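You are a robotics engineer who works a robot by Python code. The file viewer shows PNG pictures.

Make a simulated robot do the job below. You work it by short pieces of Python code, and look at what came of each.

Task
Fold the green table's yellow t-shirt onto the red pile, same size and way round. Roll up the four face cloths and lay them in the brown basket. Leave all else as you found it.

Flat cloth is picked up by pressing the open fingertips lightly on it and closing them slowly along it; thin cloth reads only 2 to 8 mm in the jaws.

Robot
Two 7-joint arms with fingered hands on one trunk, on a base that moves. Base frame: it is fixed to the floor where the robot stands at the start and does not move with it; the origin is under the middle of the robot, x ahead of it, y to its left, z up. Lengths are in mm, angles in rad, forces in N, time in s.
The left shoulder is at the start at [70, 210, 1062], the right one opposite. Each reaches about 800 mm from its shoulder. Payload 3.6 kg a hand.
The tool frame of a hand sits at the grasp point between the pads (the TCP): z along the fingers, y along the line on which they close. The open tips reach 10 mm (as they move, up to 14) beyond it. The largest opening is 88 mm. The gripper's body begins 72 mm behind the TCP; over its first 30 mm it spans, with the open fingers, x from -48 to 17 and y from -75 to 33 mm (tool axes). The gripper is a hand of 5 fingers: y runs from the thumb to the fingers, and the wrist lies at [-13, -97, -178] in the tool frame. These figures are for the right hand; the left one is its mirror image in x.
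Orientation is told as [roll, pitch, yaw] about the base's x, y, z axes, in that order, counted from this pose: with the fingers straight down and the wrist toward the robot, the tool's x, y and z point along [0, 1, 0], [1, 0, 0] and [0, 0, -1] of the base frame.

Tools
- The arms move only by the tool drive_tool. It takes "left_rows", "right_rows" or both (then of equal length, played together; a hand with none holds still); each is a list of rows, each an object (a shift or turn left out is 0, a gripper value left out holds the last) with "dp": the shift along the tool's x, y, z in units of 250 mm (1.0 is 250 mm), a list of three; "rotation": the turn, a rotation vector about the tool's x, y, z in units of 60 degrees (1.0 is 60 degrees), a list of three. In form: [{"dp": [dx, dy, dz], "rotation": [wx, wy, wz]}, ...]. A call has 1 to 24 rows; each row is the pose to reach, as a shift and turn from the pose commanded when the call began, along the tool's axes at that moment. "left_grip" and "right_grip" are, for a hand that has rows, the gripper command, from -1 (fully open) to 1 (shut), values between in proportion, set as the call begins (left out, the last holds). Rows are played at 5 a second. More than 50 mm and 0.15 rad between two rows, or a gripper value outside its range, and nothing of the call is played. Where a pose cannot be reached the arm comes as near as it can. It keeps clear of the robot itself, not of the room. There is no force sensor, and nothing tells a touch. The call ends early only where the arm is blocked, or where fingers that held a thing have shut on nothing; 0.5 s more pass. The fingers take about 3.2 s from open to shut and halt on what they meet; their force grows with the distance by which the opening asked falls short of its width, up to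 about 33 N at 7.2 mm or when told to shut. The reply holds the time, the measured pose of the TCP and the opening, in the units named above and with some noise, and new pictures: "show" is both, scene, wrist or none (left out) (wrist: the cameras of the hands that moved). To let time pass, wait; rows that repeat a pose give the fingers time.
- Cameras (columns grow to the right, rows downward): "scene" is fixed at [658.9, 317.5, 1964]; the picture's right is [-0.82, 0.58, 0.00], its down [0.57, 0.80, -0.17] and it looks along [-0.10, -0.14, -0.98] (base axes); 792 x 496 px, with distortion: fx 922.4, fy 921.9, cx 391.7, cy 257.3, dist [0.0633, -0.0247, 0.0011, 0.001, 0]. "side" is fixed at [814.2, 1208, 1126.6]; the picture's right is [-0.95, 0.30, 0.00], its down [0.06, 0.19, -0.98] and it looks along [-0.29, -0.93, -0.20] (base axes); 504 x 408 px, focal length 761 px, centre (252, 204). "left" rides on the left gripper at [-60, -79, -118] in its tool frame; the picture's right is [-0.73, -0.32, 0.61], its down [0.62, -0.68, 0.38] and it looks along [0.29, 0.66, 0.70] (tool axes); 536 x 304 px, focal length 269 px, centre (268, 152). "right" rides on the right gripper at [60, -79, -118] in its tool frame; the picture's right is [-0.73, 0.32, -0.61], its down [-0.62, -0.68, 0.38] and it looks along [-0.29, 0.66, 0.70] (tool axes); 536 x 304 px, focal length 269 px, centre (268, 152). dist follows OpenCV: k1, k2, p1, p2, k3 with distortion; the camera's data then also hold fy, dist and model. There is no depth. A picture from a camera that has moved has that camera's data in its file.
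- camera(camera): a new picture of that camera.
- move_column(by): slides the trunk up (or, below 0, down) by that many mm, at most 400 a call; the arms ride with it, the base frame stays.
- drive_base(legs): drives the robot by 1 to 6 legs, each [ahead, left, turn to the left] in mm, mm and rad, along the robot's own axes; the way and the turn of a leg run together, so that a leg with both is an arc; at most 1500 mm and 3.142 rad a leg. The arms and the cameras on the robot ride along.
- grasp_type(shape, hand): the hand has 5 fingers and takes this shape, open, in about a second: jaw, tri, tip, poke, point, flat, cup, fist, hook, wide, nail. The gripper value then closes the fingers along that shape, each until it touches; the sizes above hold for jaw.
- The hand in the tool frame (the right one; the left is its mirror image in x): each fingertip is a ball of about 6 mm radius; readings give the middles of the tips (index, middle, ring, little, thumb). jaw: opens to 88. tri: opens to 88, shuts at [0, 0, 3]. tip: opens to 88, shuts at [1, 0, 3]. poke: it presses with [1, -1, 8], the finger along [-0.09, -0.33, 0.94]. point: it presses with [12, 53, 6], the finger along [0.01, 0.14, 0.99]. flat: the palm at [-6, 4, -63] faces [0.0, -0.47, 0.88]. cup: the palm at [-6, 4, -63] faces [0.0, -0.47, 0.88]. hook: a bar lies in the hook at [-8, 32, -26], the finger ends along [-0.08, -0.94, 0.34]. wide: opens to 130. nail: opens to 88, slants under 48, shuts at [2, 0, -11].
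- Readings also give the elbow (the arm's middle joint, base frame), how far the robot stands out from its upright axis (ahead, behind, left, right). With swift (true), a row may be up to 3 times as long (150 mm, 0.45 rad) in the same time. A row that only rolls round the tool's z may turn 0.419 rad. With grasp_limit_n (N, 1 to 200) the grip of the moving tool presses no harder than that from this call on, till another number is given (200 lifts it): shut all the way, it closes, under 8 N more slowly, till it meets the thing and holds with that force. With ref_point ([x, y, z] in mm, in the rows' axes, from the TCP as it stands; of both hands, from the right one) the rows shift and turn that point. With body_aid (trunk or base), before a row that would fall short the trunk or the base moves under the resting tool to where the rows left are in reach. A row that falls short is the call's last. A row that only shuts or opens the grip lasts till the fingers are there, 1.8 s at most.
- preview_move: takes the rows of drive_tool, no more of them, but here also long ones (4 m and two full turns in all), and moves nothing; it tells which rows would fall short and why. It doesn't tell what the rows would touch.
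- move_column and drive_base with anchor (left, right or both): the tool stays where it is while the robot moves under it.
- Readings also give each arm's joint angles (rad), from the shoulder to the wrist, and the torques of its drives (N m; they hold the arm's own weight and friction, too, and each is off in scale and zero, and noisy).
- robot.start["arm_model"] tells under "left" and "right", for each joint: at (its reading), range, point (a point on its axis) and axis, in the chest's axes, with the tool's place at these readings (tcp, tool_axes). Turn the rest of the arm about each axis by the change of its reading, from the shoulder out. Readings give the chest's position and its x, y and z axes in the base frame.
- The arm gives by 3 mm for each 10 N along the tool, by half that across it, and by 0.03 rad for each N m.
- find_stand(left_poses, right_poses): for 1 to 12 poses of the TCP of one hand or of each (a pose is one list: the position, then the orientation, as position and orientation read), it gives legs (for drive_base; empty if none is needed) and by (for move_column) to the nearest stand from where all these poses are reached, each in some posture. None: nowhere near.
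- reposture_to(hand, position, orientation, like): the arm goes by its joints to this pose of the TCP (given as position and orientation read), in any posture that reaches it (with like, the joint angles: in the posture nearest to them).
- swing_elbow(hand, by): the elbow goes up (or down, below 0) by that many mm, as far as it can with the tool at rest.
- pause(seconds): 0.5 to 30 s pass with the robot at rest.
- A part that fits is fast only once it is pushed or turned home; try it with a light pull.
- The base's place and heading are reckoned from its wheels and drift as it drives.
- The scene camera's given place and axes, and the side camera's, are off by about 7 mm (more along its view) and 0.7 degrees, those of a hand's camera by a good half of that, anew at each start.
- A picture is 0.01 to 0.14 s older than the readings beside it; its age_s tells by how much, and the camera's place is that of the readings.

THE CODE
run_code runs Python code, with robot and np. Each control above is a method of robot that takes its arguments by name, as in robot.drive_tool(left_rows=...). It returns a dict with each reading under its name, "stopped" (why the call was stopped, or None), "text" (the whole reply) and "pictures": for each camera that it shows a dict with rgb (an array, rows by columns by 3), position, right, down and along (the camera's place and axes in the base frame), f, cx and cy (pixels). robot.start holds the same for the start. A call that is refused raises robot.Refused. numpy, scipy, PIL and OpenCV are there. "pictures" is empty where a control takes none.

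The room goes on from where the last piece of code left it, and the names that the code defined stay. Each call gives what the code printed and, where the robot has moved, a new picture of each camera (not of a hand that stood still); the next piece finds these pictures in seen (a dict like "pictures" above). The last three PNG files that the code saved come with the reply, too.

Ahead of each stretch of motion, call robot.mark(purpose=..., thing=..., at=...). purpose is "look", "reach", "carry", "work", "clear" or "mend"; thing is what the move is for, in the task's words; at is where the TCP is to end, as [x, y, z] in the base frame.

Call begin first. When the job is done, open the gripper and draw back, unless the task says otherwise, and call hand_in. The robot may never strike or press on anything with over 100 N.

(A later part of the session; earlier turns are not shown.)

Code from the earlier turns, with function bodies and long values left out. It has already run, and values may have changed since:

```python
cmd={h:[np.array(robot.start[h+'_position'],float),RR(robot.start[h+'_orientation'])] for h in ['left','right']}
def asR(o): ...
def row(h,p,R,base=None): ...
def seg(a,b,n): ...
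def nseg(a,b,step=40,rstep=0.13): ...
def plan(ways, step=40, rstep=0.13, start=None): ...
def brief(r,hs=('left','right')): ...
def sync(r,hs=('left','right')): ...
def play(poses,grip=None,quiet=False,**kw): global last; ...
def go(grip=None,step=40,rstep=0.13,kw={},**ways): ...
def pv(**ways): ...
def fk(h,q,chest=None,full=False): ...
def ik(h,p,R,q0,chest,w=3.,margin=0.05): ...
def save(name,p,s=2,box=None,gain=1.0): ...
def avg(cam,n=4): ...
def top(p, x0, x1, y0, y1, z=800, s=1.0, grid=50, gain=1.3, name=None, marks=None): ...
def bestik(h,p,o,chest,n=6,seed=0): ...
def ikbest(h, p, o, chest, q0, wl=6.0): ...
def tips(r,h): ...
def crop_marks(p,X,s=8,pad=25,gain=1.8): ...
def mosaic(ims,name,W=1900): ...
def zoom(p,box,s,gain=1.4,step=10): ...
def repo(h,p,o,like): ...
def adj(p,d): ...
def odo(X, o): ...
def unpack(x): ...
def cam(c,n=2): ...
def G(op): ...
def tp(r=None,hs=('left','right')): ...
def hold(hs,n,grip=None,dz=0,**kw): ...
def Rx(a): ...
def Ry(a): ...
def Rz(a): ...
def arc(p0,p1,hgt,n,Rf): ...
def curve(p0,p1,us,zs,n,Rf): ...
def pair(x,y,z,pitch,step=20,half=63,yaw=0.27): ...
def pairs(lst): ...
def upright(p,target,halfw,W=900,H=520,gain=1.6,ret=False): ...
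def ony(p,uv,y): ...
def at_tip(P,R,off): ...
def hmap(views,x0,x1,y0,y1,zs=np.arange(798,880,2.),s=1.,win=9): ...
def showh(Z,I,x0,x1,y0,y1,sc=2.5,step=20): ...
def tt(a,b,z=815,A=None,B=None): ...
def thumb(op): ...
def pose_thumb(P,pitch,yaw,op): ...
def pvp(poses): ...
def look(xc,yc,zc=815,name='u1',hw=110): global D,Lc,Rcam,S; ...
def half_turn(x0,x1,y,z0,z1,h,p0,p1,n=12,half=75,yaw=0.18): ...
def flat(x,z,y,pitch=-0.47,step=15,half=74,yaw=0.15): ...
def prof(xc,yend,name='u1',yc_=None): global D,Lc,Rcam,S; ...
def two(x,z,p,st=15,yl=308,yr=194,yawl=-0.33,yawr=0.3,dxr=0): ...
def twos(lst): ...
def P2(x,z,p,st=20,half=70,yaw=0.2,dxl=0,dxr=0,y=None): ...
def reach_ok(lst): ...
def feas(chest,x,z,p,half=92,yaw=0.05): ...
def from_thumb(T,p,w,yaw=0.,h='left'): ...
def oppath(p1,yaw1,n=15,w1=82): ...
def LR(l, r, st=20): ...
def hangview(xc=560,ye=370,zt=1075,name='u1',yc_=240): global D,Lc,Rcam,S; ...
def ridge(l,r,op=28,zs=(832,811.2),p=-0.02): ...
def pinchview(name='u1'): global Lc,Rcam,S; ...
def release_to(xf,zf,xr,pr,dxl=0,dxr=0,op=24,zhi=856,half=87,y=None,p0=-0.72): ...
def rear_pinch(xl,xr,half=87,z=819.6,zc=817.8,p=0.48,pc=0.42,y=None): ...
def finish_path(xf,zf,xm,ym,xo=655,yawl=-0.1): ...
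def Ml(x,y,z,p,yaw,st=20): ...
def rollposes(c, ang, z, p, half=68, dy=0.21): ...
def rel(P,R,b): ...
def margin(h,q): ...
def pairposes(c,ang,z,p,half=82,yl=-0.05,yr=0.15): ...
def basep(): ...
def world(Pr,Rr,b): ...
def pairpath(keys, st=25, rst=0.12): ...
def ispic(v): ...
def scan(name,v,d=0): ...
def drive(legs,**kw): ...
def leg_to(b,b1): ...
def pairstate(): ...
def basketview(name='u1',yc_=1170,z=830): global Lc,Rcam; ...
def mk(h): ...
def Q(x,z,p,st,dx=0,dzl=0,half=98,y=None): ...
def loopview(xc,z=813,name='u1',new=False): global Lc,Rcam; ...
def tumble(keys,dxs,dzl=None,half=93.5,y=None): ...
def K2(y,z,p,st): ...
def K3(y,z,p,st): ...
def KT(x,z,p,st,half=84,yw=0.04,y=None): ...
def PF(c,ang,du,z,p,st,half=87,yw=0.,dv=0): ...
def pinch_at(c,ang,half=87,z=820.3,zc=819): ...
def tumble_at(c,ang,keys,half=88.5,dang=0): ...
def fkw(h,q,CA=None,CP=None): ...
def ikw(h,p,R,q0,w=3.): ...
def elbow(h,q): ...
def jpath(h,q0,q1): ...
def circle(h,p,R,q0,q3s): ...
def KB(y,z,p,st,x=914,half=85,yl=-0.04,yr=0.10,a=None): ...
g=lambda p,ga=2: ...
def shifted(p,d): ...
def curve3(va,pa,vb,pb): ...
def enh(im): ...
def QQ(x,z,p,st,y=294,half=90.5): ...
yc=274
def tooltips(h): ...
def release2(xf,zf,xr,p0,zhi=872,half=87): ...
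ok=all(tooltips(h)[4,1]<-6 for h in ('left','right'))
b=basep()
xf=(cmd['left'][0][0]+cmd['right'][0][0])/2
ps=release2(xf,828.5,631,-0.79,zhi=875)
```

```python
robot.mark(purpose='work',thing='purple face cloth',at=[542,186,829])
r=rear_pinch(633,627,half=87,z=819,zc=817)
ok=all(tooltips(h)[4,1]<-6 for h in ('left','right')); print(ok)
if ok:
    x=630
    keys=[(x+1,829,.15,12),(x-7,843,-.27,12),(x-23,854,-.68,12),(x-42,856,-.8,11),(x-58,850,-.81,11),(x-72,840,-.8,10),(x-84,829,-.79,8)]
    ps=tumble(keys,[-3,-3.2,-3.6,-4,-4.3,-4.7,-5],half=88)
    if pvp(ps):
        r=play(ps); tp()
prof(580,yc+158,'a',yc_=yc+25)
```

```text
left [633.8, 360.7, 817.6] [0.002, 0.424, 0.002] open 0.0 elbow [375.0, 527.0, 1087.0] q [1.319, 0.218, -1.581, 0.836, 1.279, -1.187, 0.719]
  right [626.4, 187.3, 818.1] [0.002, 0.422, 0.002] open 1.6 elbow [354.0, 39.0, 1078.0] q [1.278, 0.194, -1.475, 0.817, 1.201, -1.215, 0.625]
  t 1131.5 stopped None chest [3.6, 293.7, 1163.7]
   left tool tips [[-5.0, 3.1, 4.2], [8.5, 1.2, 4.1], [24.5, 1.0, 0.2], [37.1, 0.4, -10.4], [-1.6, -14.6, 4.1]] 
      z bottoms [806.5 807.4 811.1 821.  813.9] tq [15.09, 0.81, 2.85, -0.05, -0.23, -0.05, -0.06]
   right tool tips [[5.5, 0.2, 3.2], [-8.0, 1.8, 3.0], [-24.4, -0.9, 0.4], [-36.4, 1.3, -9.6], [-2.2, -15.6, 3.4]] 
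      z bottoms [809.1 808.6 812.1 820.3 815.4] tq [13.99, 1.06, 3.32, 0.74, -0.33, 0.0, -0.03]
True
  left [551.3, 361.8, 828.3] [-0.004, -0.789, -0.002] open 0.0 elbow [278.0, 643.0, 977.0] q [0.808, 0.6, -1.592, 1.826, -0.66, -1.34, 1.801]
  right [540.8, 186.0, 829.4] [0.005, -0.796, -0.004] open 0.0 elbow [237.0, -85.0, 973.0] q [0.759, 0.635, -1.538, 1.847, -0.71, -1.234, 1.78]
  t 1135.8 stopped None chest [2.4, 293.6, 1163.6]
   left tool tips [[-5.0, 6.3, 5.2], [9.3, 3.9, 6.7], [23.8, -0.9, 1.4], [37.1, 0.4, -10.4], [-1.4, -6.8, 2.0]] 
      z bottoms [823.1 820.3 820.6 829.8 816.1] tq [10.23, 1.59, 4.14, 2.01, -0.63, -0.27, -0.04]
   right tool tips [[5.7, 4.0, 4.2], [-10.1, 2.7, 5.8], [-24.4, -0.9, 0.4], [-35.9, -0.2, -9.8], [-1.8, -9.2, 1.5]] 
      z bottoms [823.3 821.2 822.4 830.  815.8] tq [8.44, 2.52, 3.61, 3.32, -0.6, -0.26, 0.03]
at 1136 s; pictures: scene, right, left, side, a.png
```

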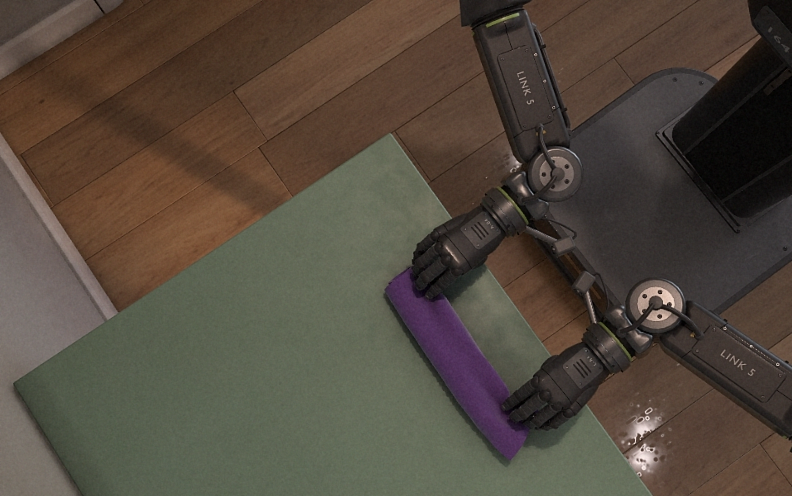

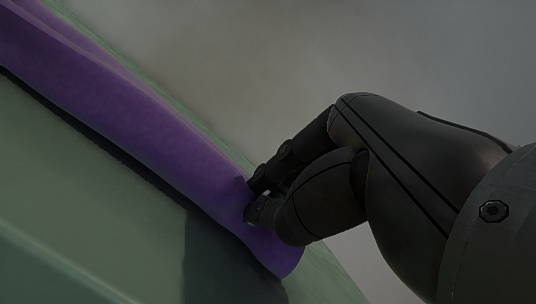

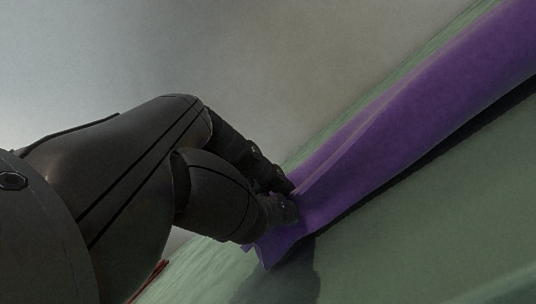

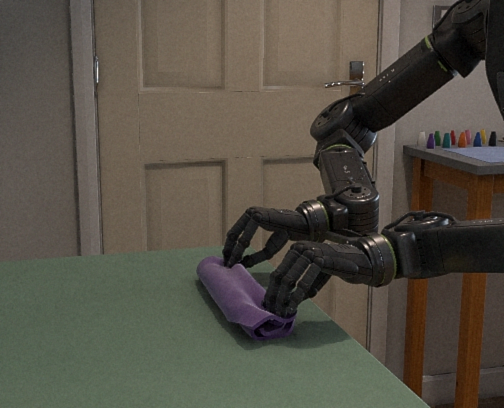

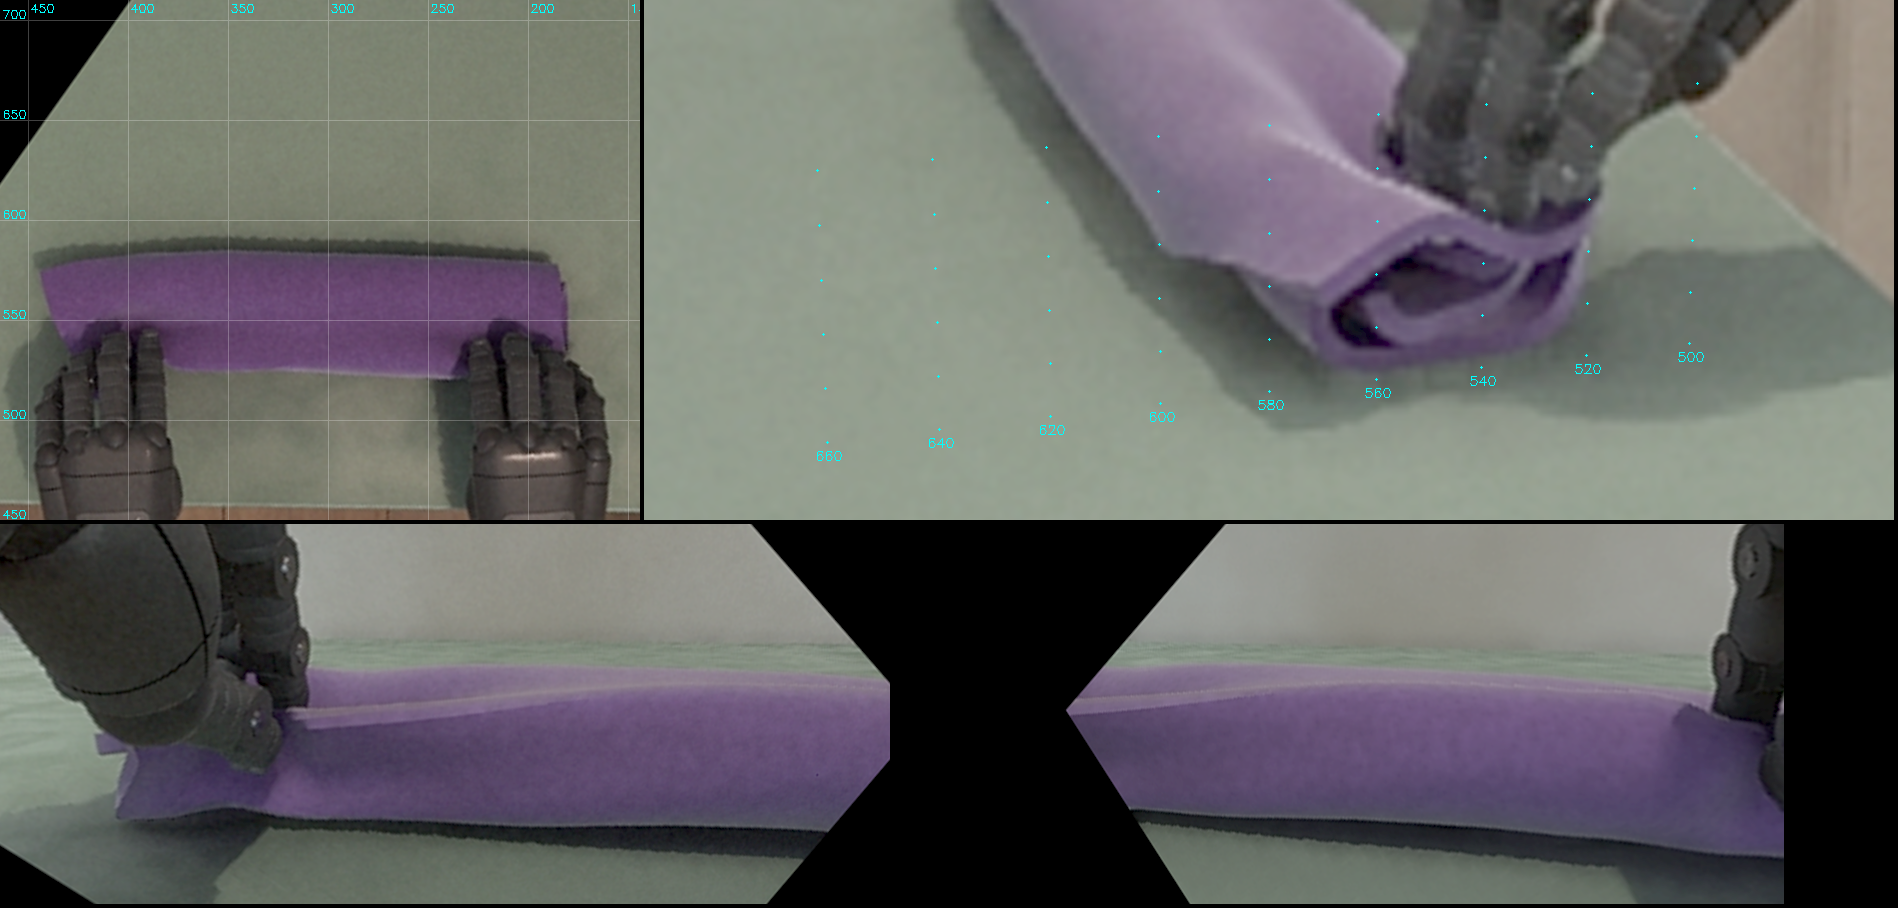

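```python
robot.mark(purpose='work',thing='purple face cloth',at=[580,186,837])
x=546
keys=[(x+13,829,-.79,6.5),(x+28,833,-.76,7.5),(x+42,837,-.72,7)]
ps=tumble(keys,[-5.5,-6,-6.5],half=88)
if pvp(ps):
    r=play(ps); tp()
prof(595,yc+158,'a',yc_=yc+25)
```

```text
left [594.3, 361.5, 836.8] [0.004, -0.721, 0.0] open 0.0 elbow [280.0, 632.0, 971.0] q [0.778, 0.56, -1.4, 1.731, -0.543, -1.19, 1.656]
  right [580.6, 186.4, 837.1] [0.0, -0.719, 0.0] open 0.0 elbow [257.0, -76.0, 985.0] q [0.836, 0.599, -1.485, 1.763, -0.532, -1.14, 1.703]
  t 1138.8 stopped None chest [2.6, 293.5, 1163.6]
   left tool tips [[-5.0, 6.3, 5.2], [9.3, 3.9, 6.7], [24.1, -1.0, -0.3], [37.1, 0.4, -10.4], [-1.4, -6.8, 2.0]] 
      z bottoms [831.  828.4 830.4 839.  824.8] tq [11.37, 2.08, 4.46, 2.36, -0.67, -0.11, -0.03]
   right tool tips [[5.7, 4.0, 4.2], [-10.1, 2.7, 5.8], [-23.9, -0.4, 0.3], [-35.9, -0.2, -9.8], [-1.8, -9.2, 1.5]] 
      z bottoms [830.6 828.5 830.6 838.3 823.9] tq [10.7, 1.01, 5.02, 2.83, -0.67, -0.22, -0.05]
at 1139 s; pictures: scene, right, left, side, a.png
```

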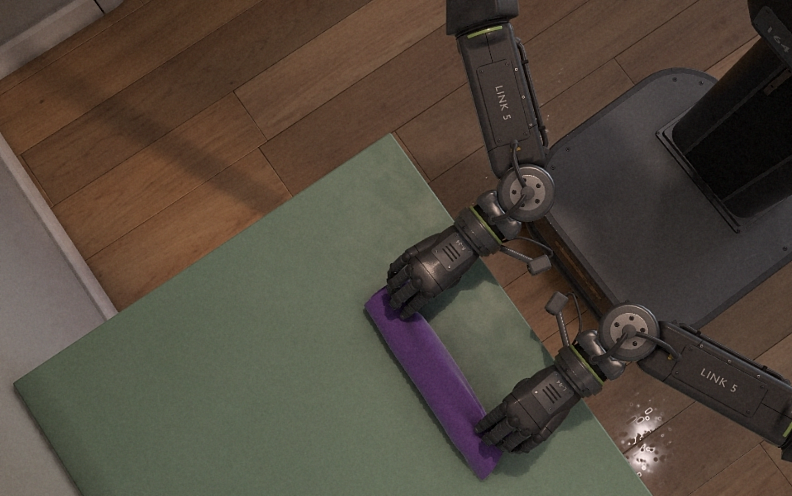

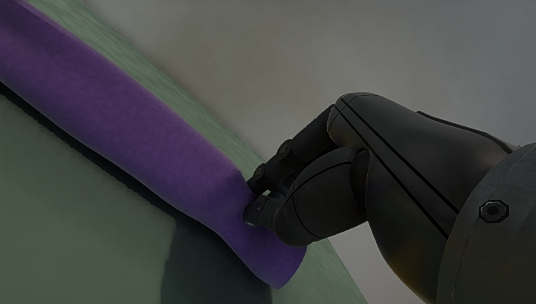

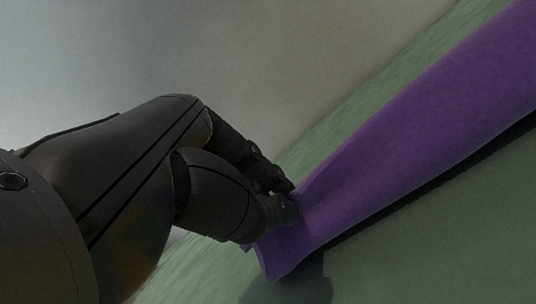

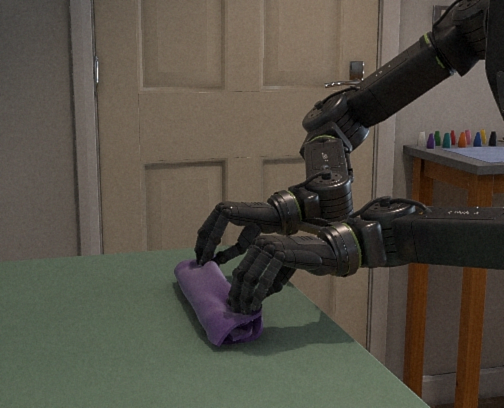

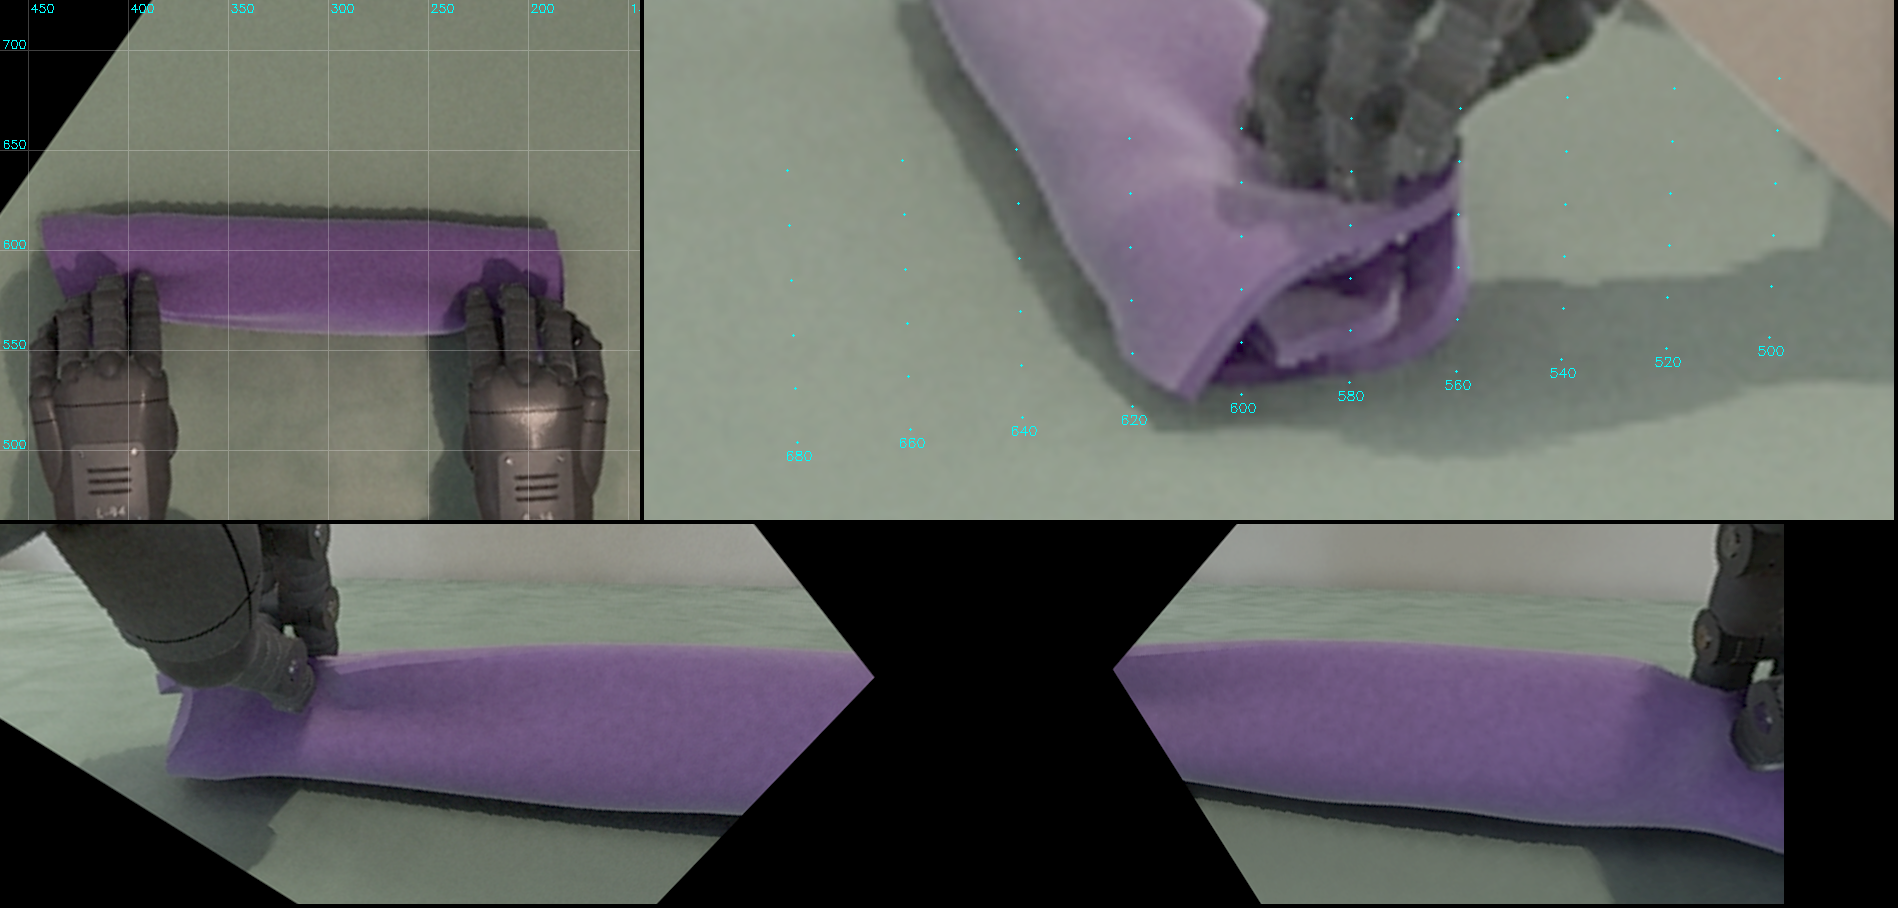

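```python
robot.mark(purpose='work',thing='purple face cloth',at=[612,186,838])
x=588
keys=[(x+16,839,-.5,8),(x+33,838,-.25,8)]
ps=tumble(keys,[-7.5,-8.5],half=88)
if pvp(ps):
    r=play(ps); tp()
prof(615,yc+158,'a',yc_=yc+25)
```

```text
left [630.0, 361.4, 837.5] [-0.005, -0.251, 0.002] open 0.0 elbow [323.0, 615.0, 1014.9] q [0.993, 0.503, -1.319, 1.569, 0.225, -1.14, 1.272]
  right [612.3, 186.9, 838.3] [0.0, -0.255, 0.0] open 0.0 elbow [301.0, -60.0, 1032.0] q [1.066, 0.534, -1.44, 1.618, 0.264, -1.089, 1.314]
  t 1140.5 stopped None chest [3.6, 293.6, 1163.2]
   left tool tips [[-4.9, 6.0, 3.9], [9.6, 4.2, 4.5], [23.1, -1.2, -0.1], [37.1, 0.4, -10.4], [-1.4, -6.8, 2.0]] 
      z bottoms [829.2 828.1 831.2 841.5 827.9] tq [14.06, 0.9, 5.15, 1.4, -0.46, 0.14, -0.04]
   right tool tips [[6.6, 3.4, 4.4], [-10.1, 2.7, 5.8], [-23.9, -0.4, 0.3], [-35.9, -0.2, -9.8], [-1.5, -10.1, 2.3]] 
      z bottoms [828.9 827.4 831.9 841.7 827.5] tq [12.56, 0.72, 5.66, 1.65, -0.51, -0.01, -0.09]
at 1140 s; pictures: scene, right, left, side, a.png
```

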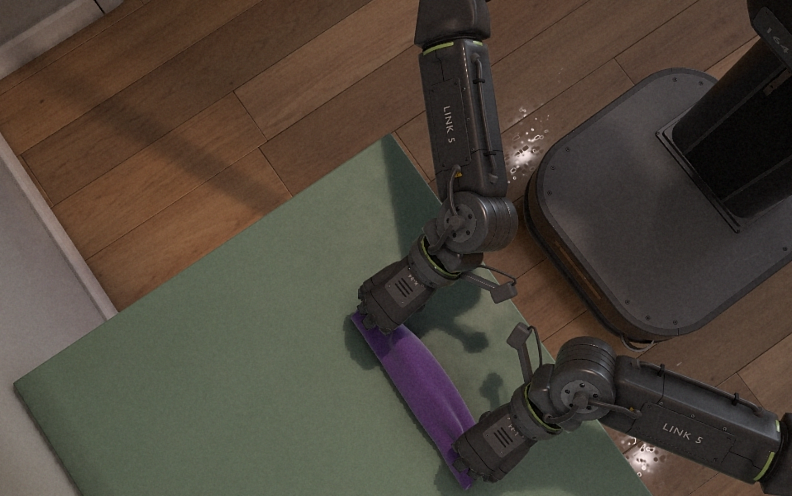

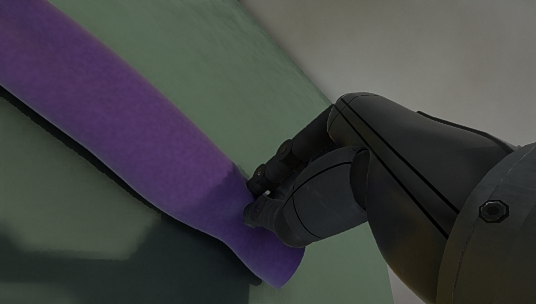

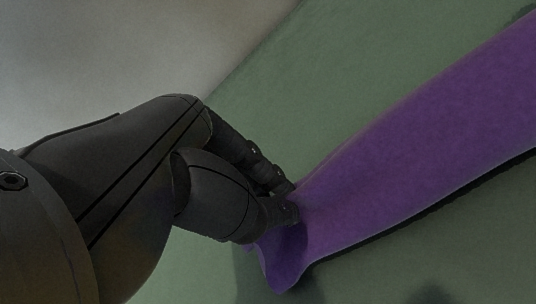

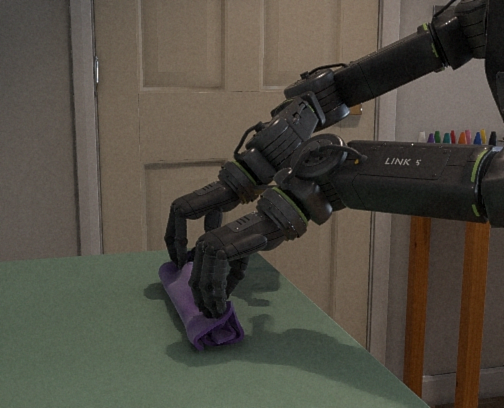

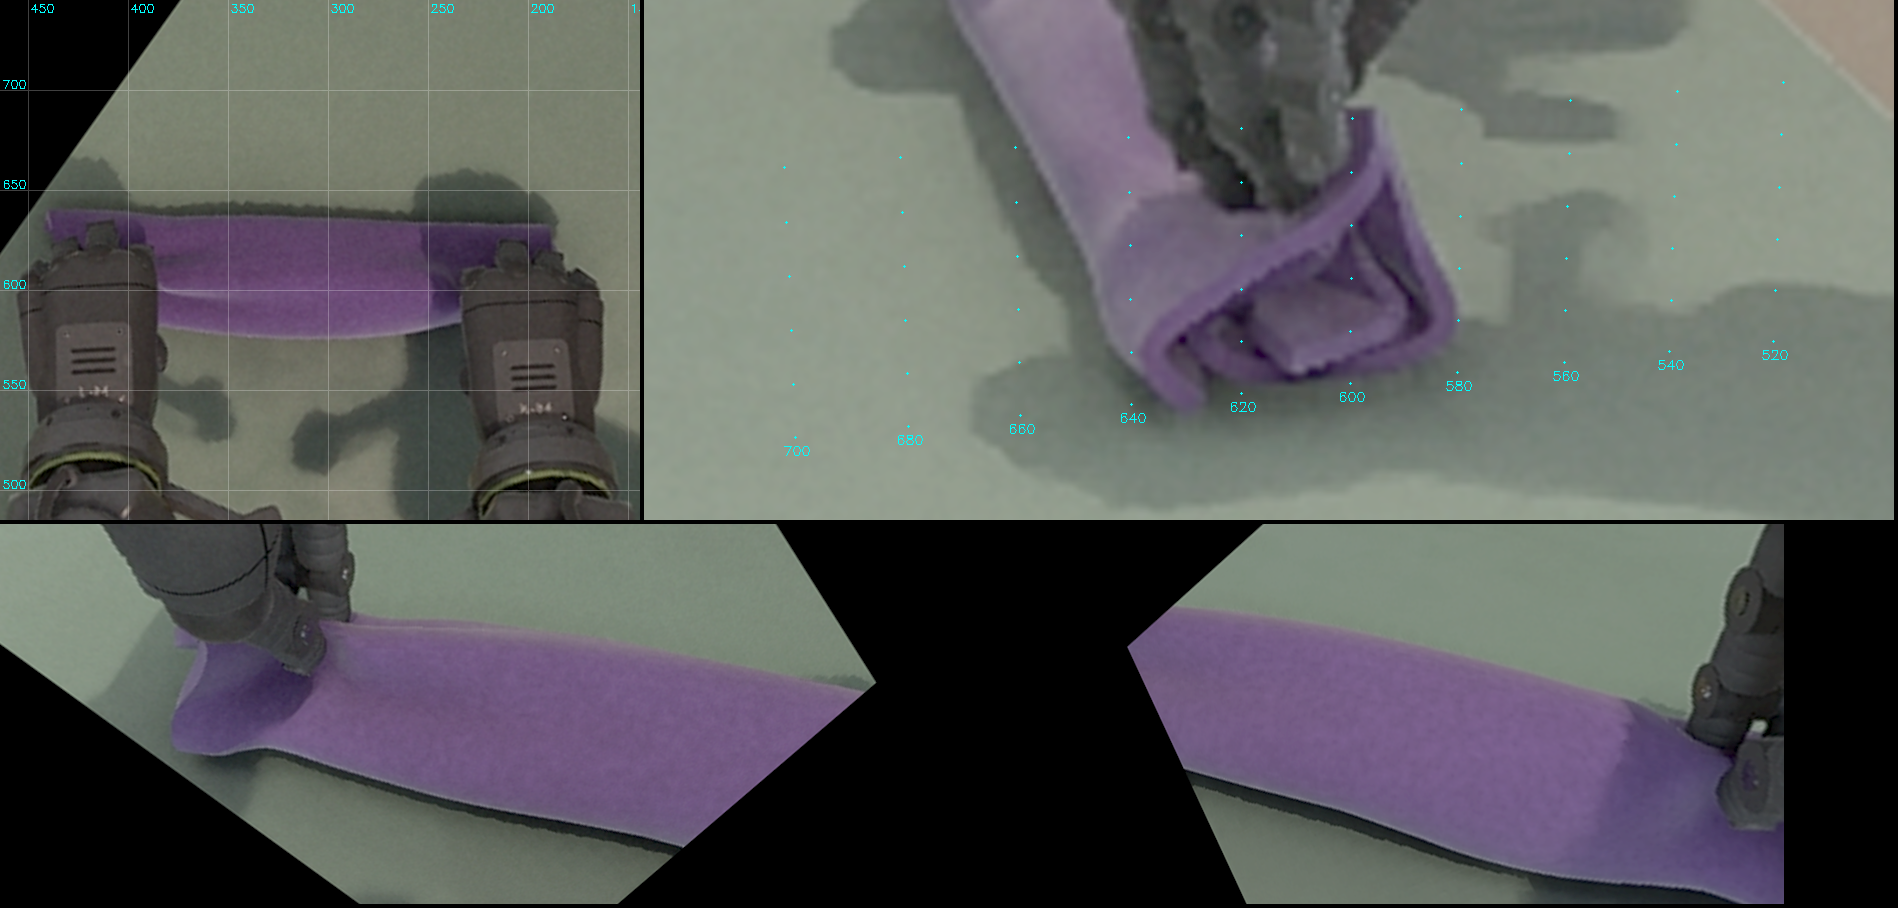

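```python
robot.mark(purpose='reach',thing='purple face cloth',at=[622,190,878])
ps=tumble([(634,836.5,-.05,7)],[-8.5],half=88)
st={h:ps[h][-1] for h in ps}
ps2=plan(twos([Q(634,840,-.05,1.2,dx=-8.5,half=88),Q(632,868,0.0,10,dx=-7,half=86)]),start=st)
ps3=plan(twos([P2(627,880,0.1,4,half=84,yaw=0.04,dxl=4,dxr=-4)]),start={h:ps2[h][-1] for h in ps})
if pvp({h:ps[h]+ps2[h]+ps3[h] for h in ps}):
    play(ps,quiet=True); play(ps2,{'left':G(22),'right':G(22)},quiet=True); play(ps3,{'left':G(82),'right':G(82)})
prof(615,yc+158,'a',yc_=yc+25)
loopview(625,819,'b')
```

```text
left [631.8, 357.9, 879.5] [0.0, 0.101, -0.038] open 79.6 elbow [355.0, 592.0, 1065.0] q [1.197, 0.429, -1.293, 1.381, 0.777, -1.281, 0.953]
  right [622.7, 190.6, 880.4] [0.003, 0.101, 0.037] open 79.6 elbow [334.0, -33.0, 1078.0] q [1.253, 0.431, -1.379, 1.382, 0.85, -1.215, 0.925]
  t 1144.2 stopped None chest [3.9, 293.6, 1163.5]
at 1144 s; pictures: scene, right, left, side, a.png, b.png
```

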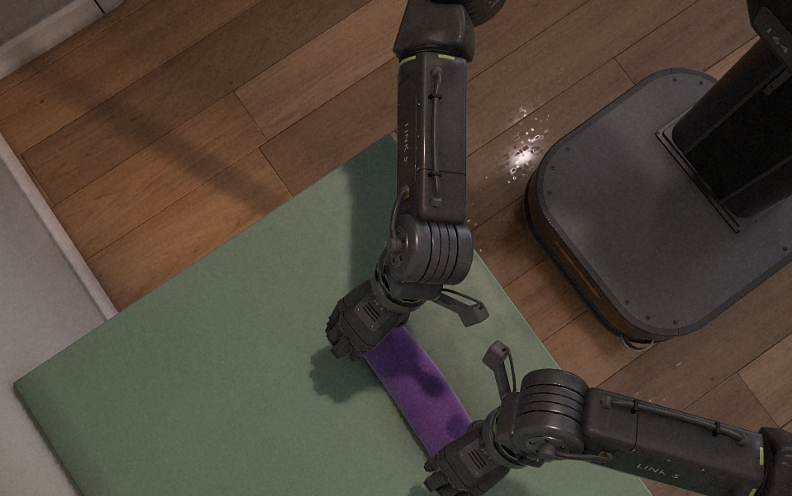

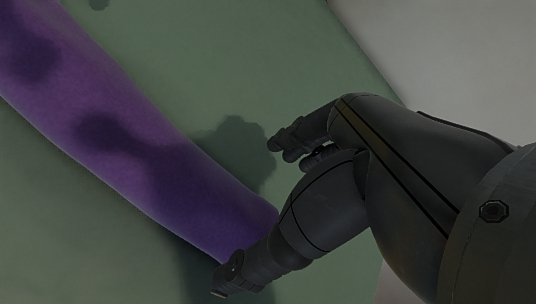

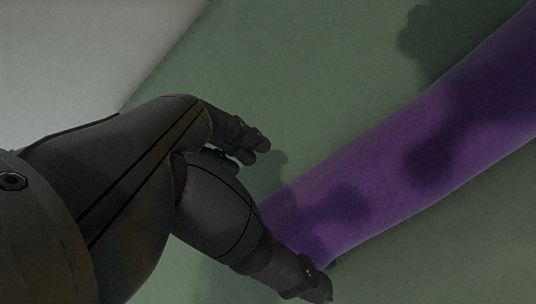

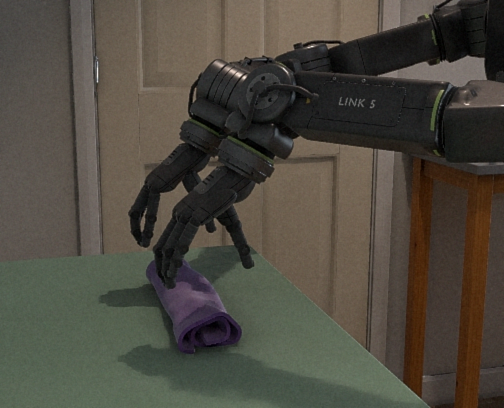

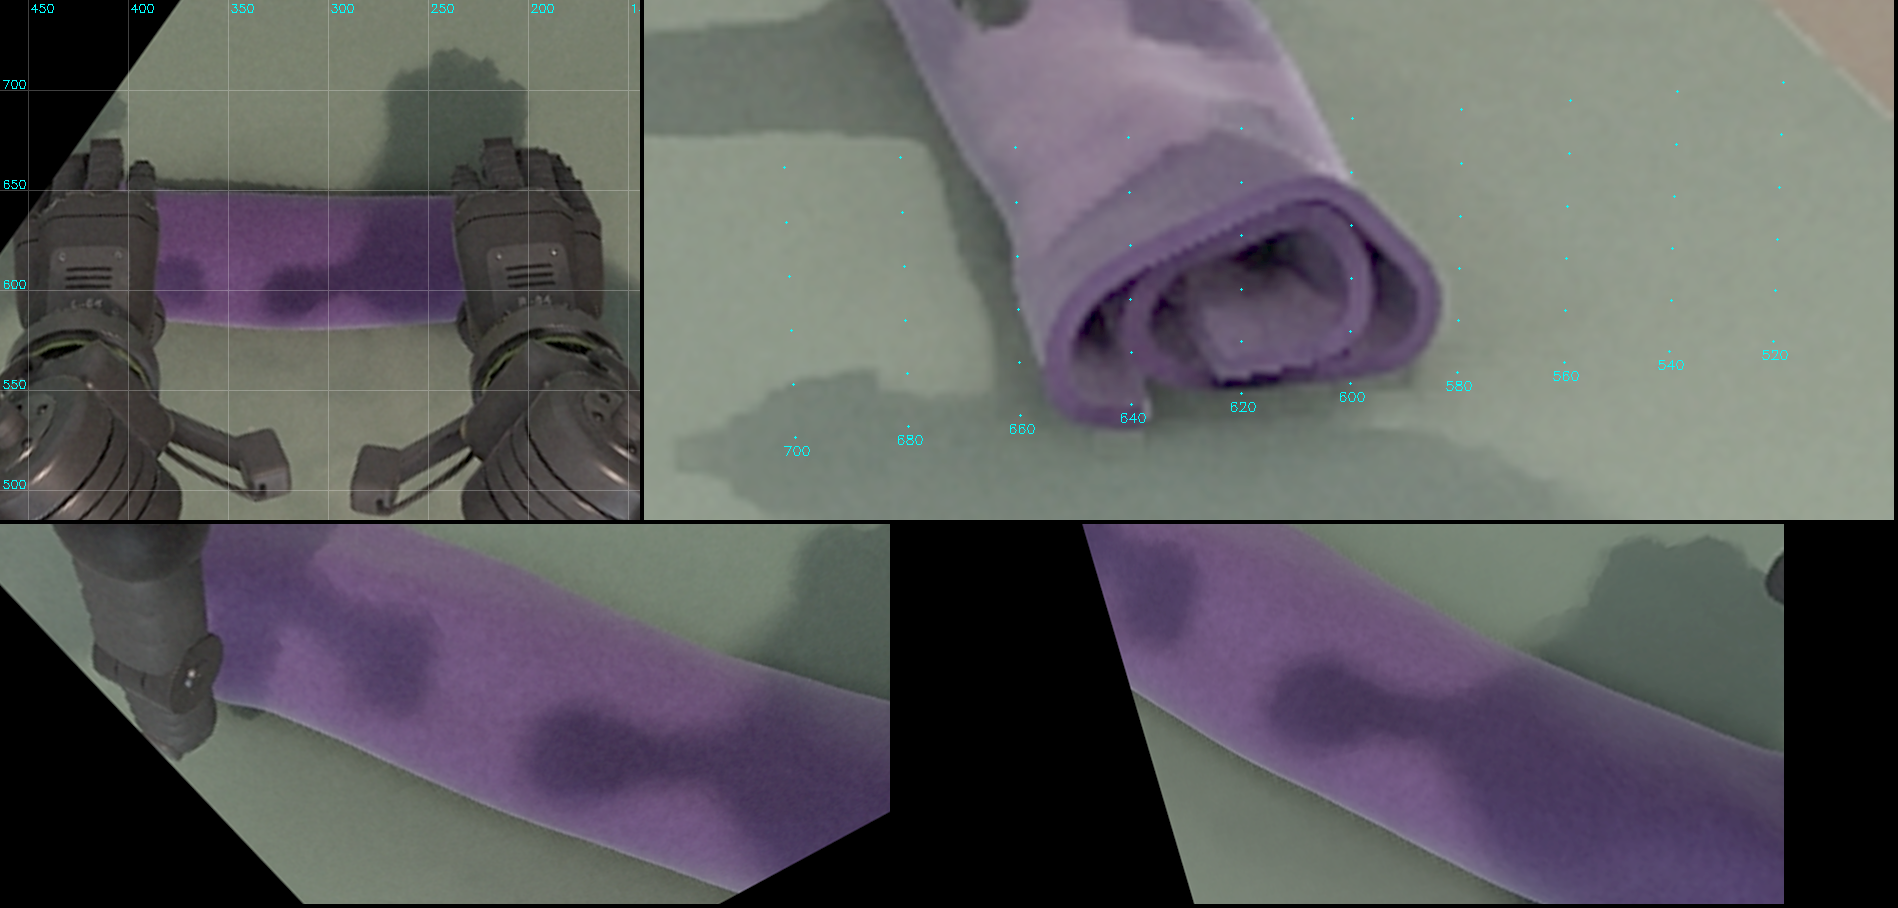

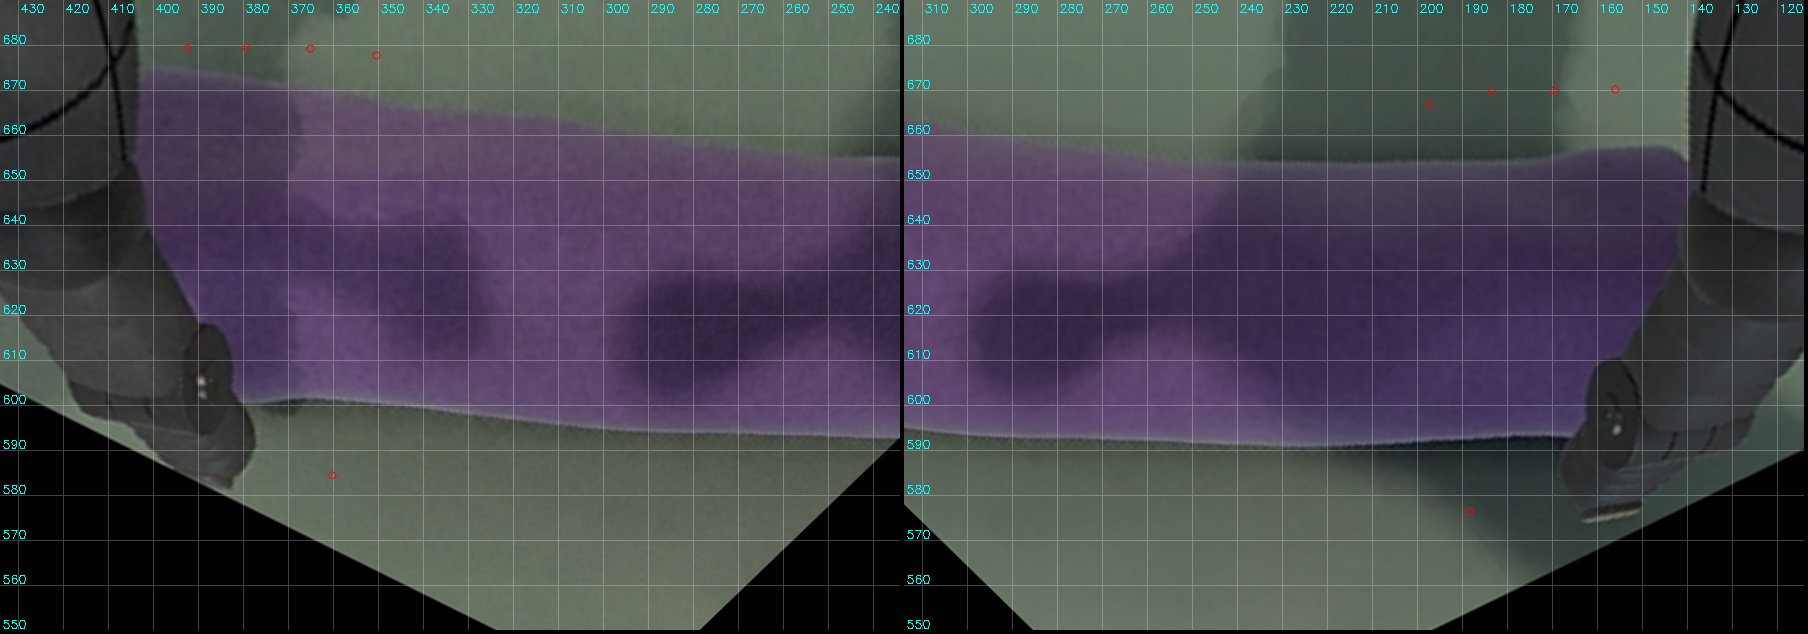

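```python
robot.mark(purpose='reach',thing='purple face cloth roll',at=[624,189,815])
def CG(z,st): return LR((637,357,z,0.1,-0.10),(624,189,z,0.1,0.0),st)
ps=plan(twos([CG(850,15),CG(817.5,11)]))
if pvp(ps):
    play(ps,quiet=True)
    r=play(plan(twos([CG(814.5,0.45)])),{'left':G(38),'right':G(38)}); tp()
prof(625,yc+158,'a',yc_=yc+25)
```

```text
left [637.0, 357.0, 814.1] [-0.009, 0.099, -0.103] open 19.1 elbow [347.0, 581.0, 1037.0] q [1.1, 0.389, -1.312, 1.246, 0.733, -1.105, 0.869]
  right [624.2, 189.4, 815.0] [-0.002, 0.101, 0.002] open 19.1 elbow [329.0, -18.0, 1047.0] q [1.148, 0.384, -1.405, 1.269, 0.752, -1.11, 0.963]
  t 1148.7 stopped None chest [3.5, 293.7, 1163.6]
   left tool tips [[-4.7, 16.2, 2.7], [10.2, 16.1, 3.5], [24.1, 11.6, 0.4], [35.7, 13.4, -10.0], [-0.6, -13.7, 2.7]] 
      z bottoms [803.9 802.9 806.3 816.4 806.8] tq [15.18, 0.61, 4.55, 1.45, -0.27, 0.25, -0.05]
   right tool tips [[5.2, 18.9, 3.0], [-10.2, 13.6, 2.3], [-22.4, 10.8, 1.1], [-35.6, 13.0, -10.3], [1.6, -12.0, 1.9]] 
      z bottoms [804.1 805.4 806.9 818.  808.3] tq [13.27, 0.32, 4.98, 1.9, -0.18, 0.09, -0.07]
at 1149 s; pictures: scene, right, left, side, a.png
```

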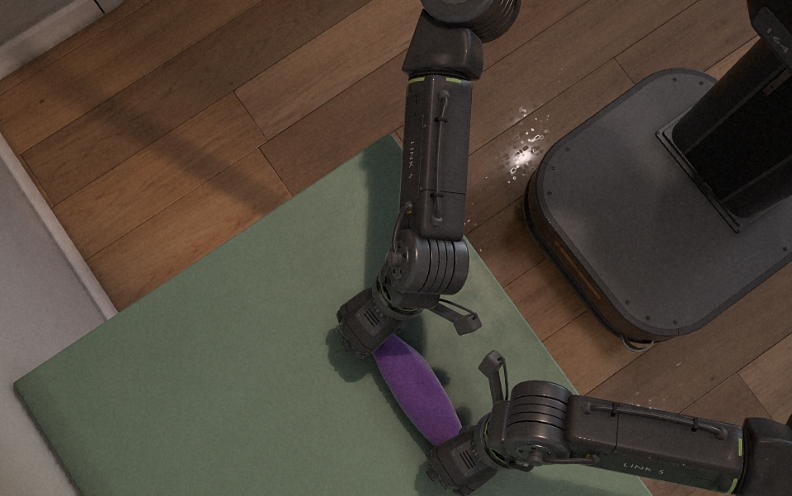

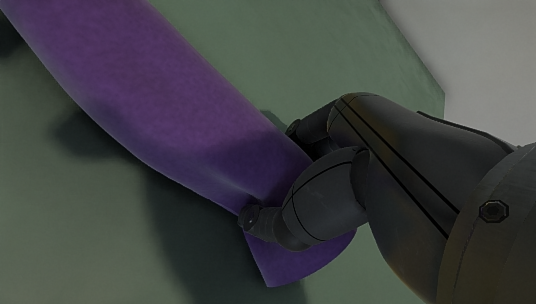

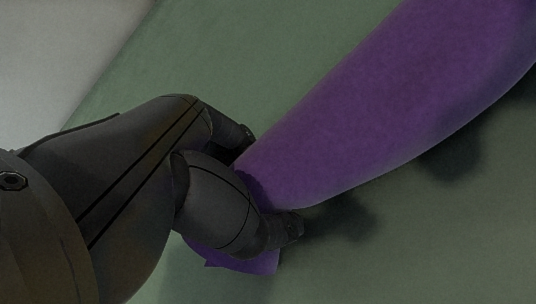

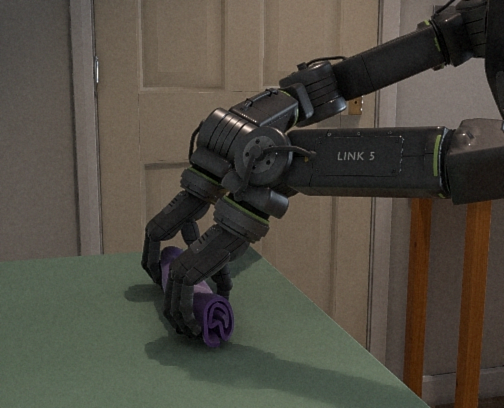

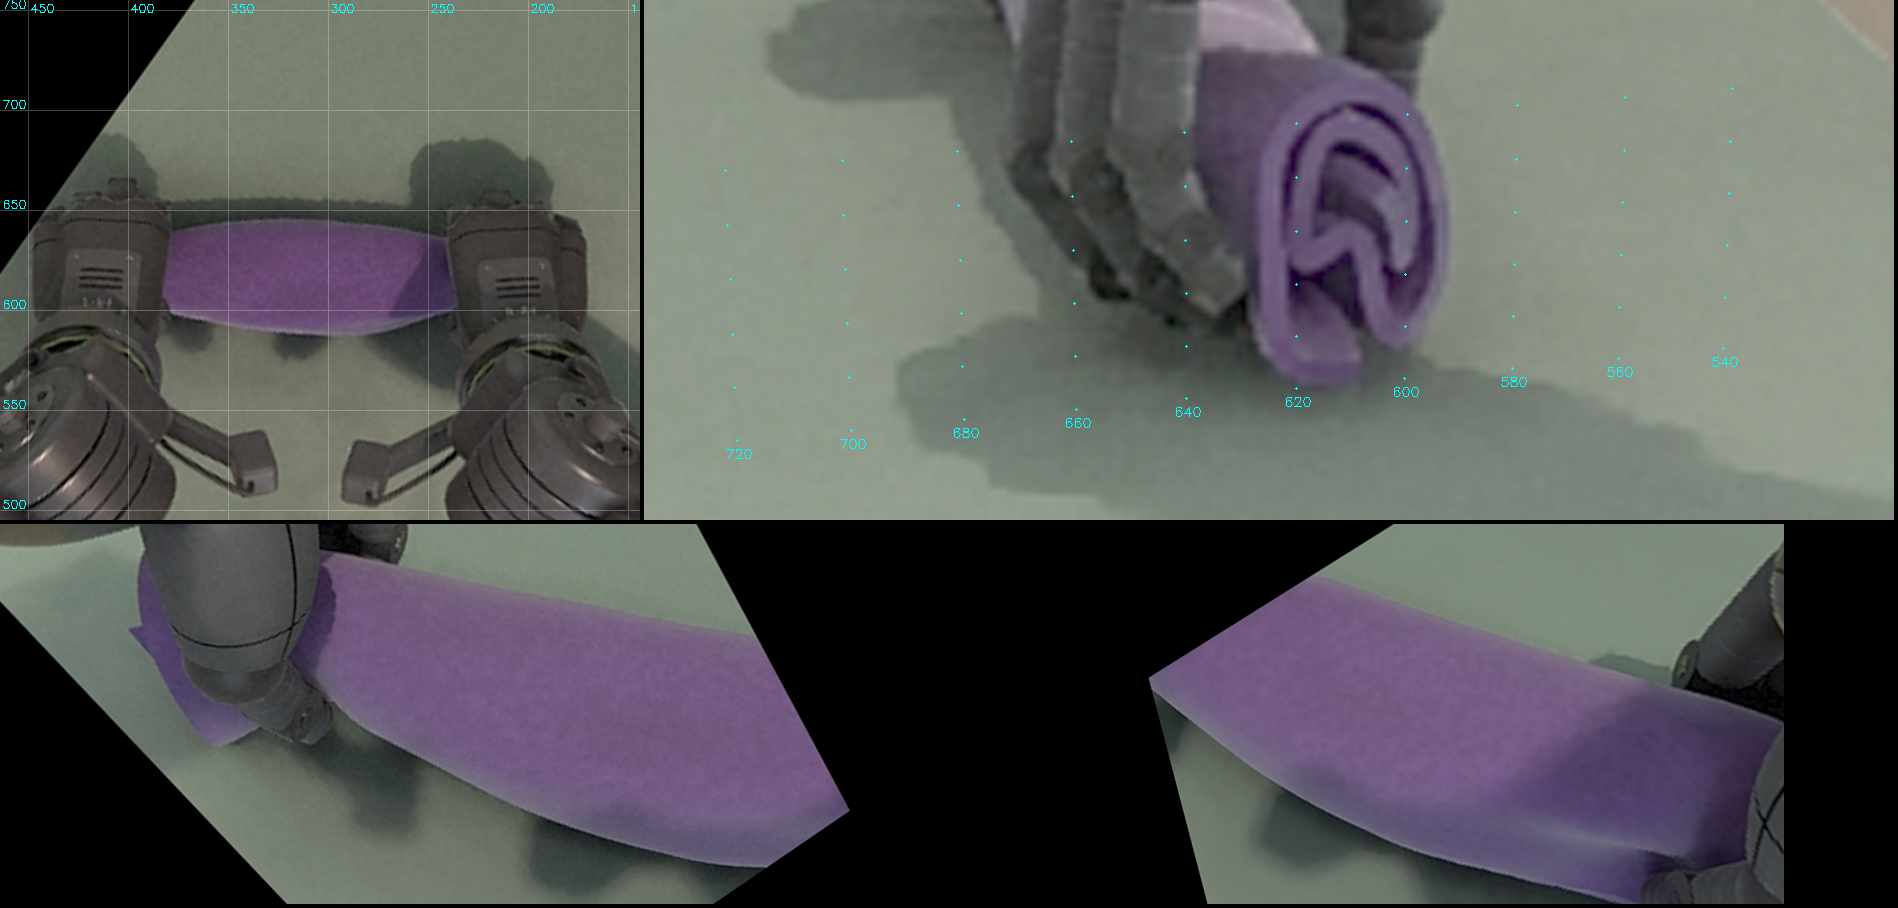

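```python
robot.mark(purpose='carry',thing='purple face cloth roll',at=[557,186,965])
s0=pairstate();print(np.round(s0,3));b=basep();print(b)
cx,cy=b[0]+557*np.cos(b[2]),b[1]+557*np.sin(b[2])
ps=pairpath([s0,(s0[0]-3,s0[1],s0[2],850,0.08,s0[5],s0[6],s0[7],12),(cx,cy,b[2],965,-0.04,84.5,-0.035,0.08,26)])
if pvp(ps):
    r=play(ps); tp()
D=cam('side',3);Lc=cam('left',2);Rcam=cam('right',2)
mosaic([upright(D,(545,430,975),90,900,600,gain=1.9),np.vstack([upright(Lc,(cx,cy+20,970),110,890,300),upright(Rcam,(cx,cy-20,970),110,890,300)])],'a')
```

```text
[630.5  273.    -0.08 814.5    0.1   84.25  -0.02   0.08]
[  1.5  293.    -0.04]
  left [561.7, 354.3, 964.3] [-0.002, -0.038, -0.073] open 19.1 elbow [348.0, 647.0, 1144.0] q [1.492, 0.628, -1.552, 1.883, 0.845, -1.346, 1.299]
  right [554.2, 185.2, 965.3] [-0.003, -0.04, 0.04] open 19.5 elbow [316.0, -92.0, 1156.0] q [1.545, 0.649, -1.613, 1.894, 0.876, -1.281, 1.279]
  t 1151.1 stopped None chest [3.2, 293.6, 1163.6]
   left tool tips [[-4.7, 16.2, 2.7], [10.2, 16.1, 3.5], [24.1, 11.6, 0.4], [35.7, 13.4, -10.0], [0.1, -16.7, 3.0]] 
      z bottoms [956.2 955.4 958.3 968.7 954.7] tq [14.38, 0.37, 5.89, -0.14, -0.43, 0.05, -0.07]
   right tool tips [[5.2, 18.9, 3.0], [-10.2, 13.6, 2.3], [-22.4, 10.8, 1.1], [-35.6, 13.0, -10.3], [-0.1, -12.8, 1.6]] 
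      z bottoms [957.  957.6 958.7 970.2 957.2] tq [12.52, 0.19, 6.24, 0.36, -0.41, 0.16, 0.0]
at 1151 s; pictures: scene, right, left, side, a.png
```

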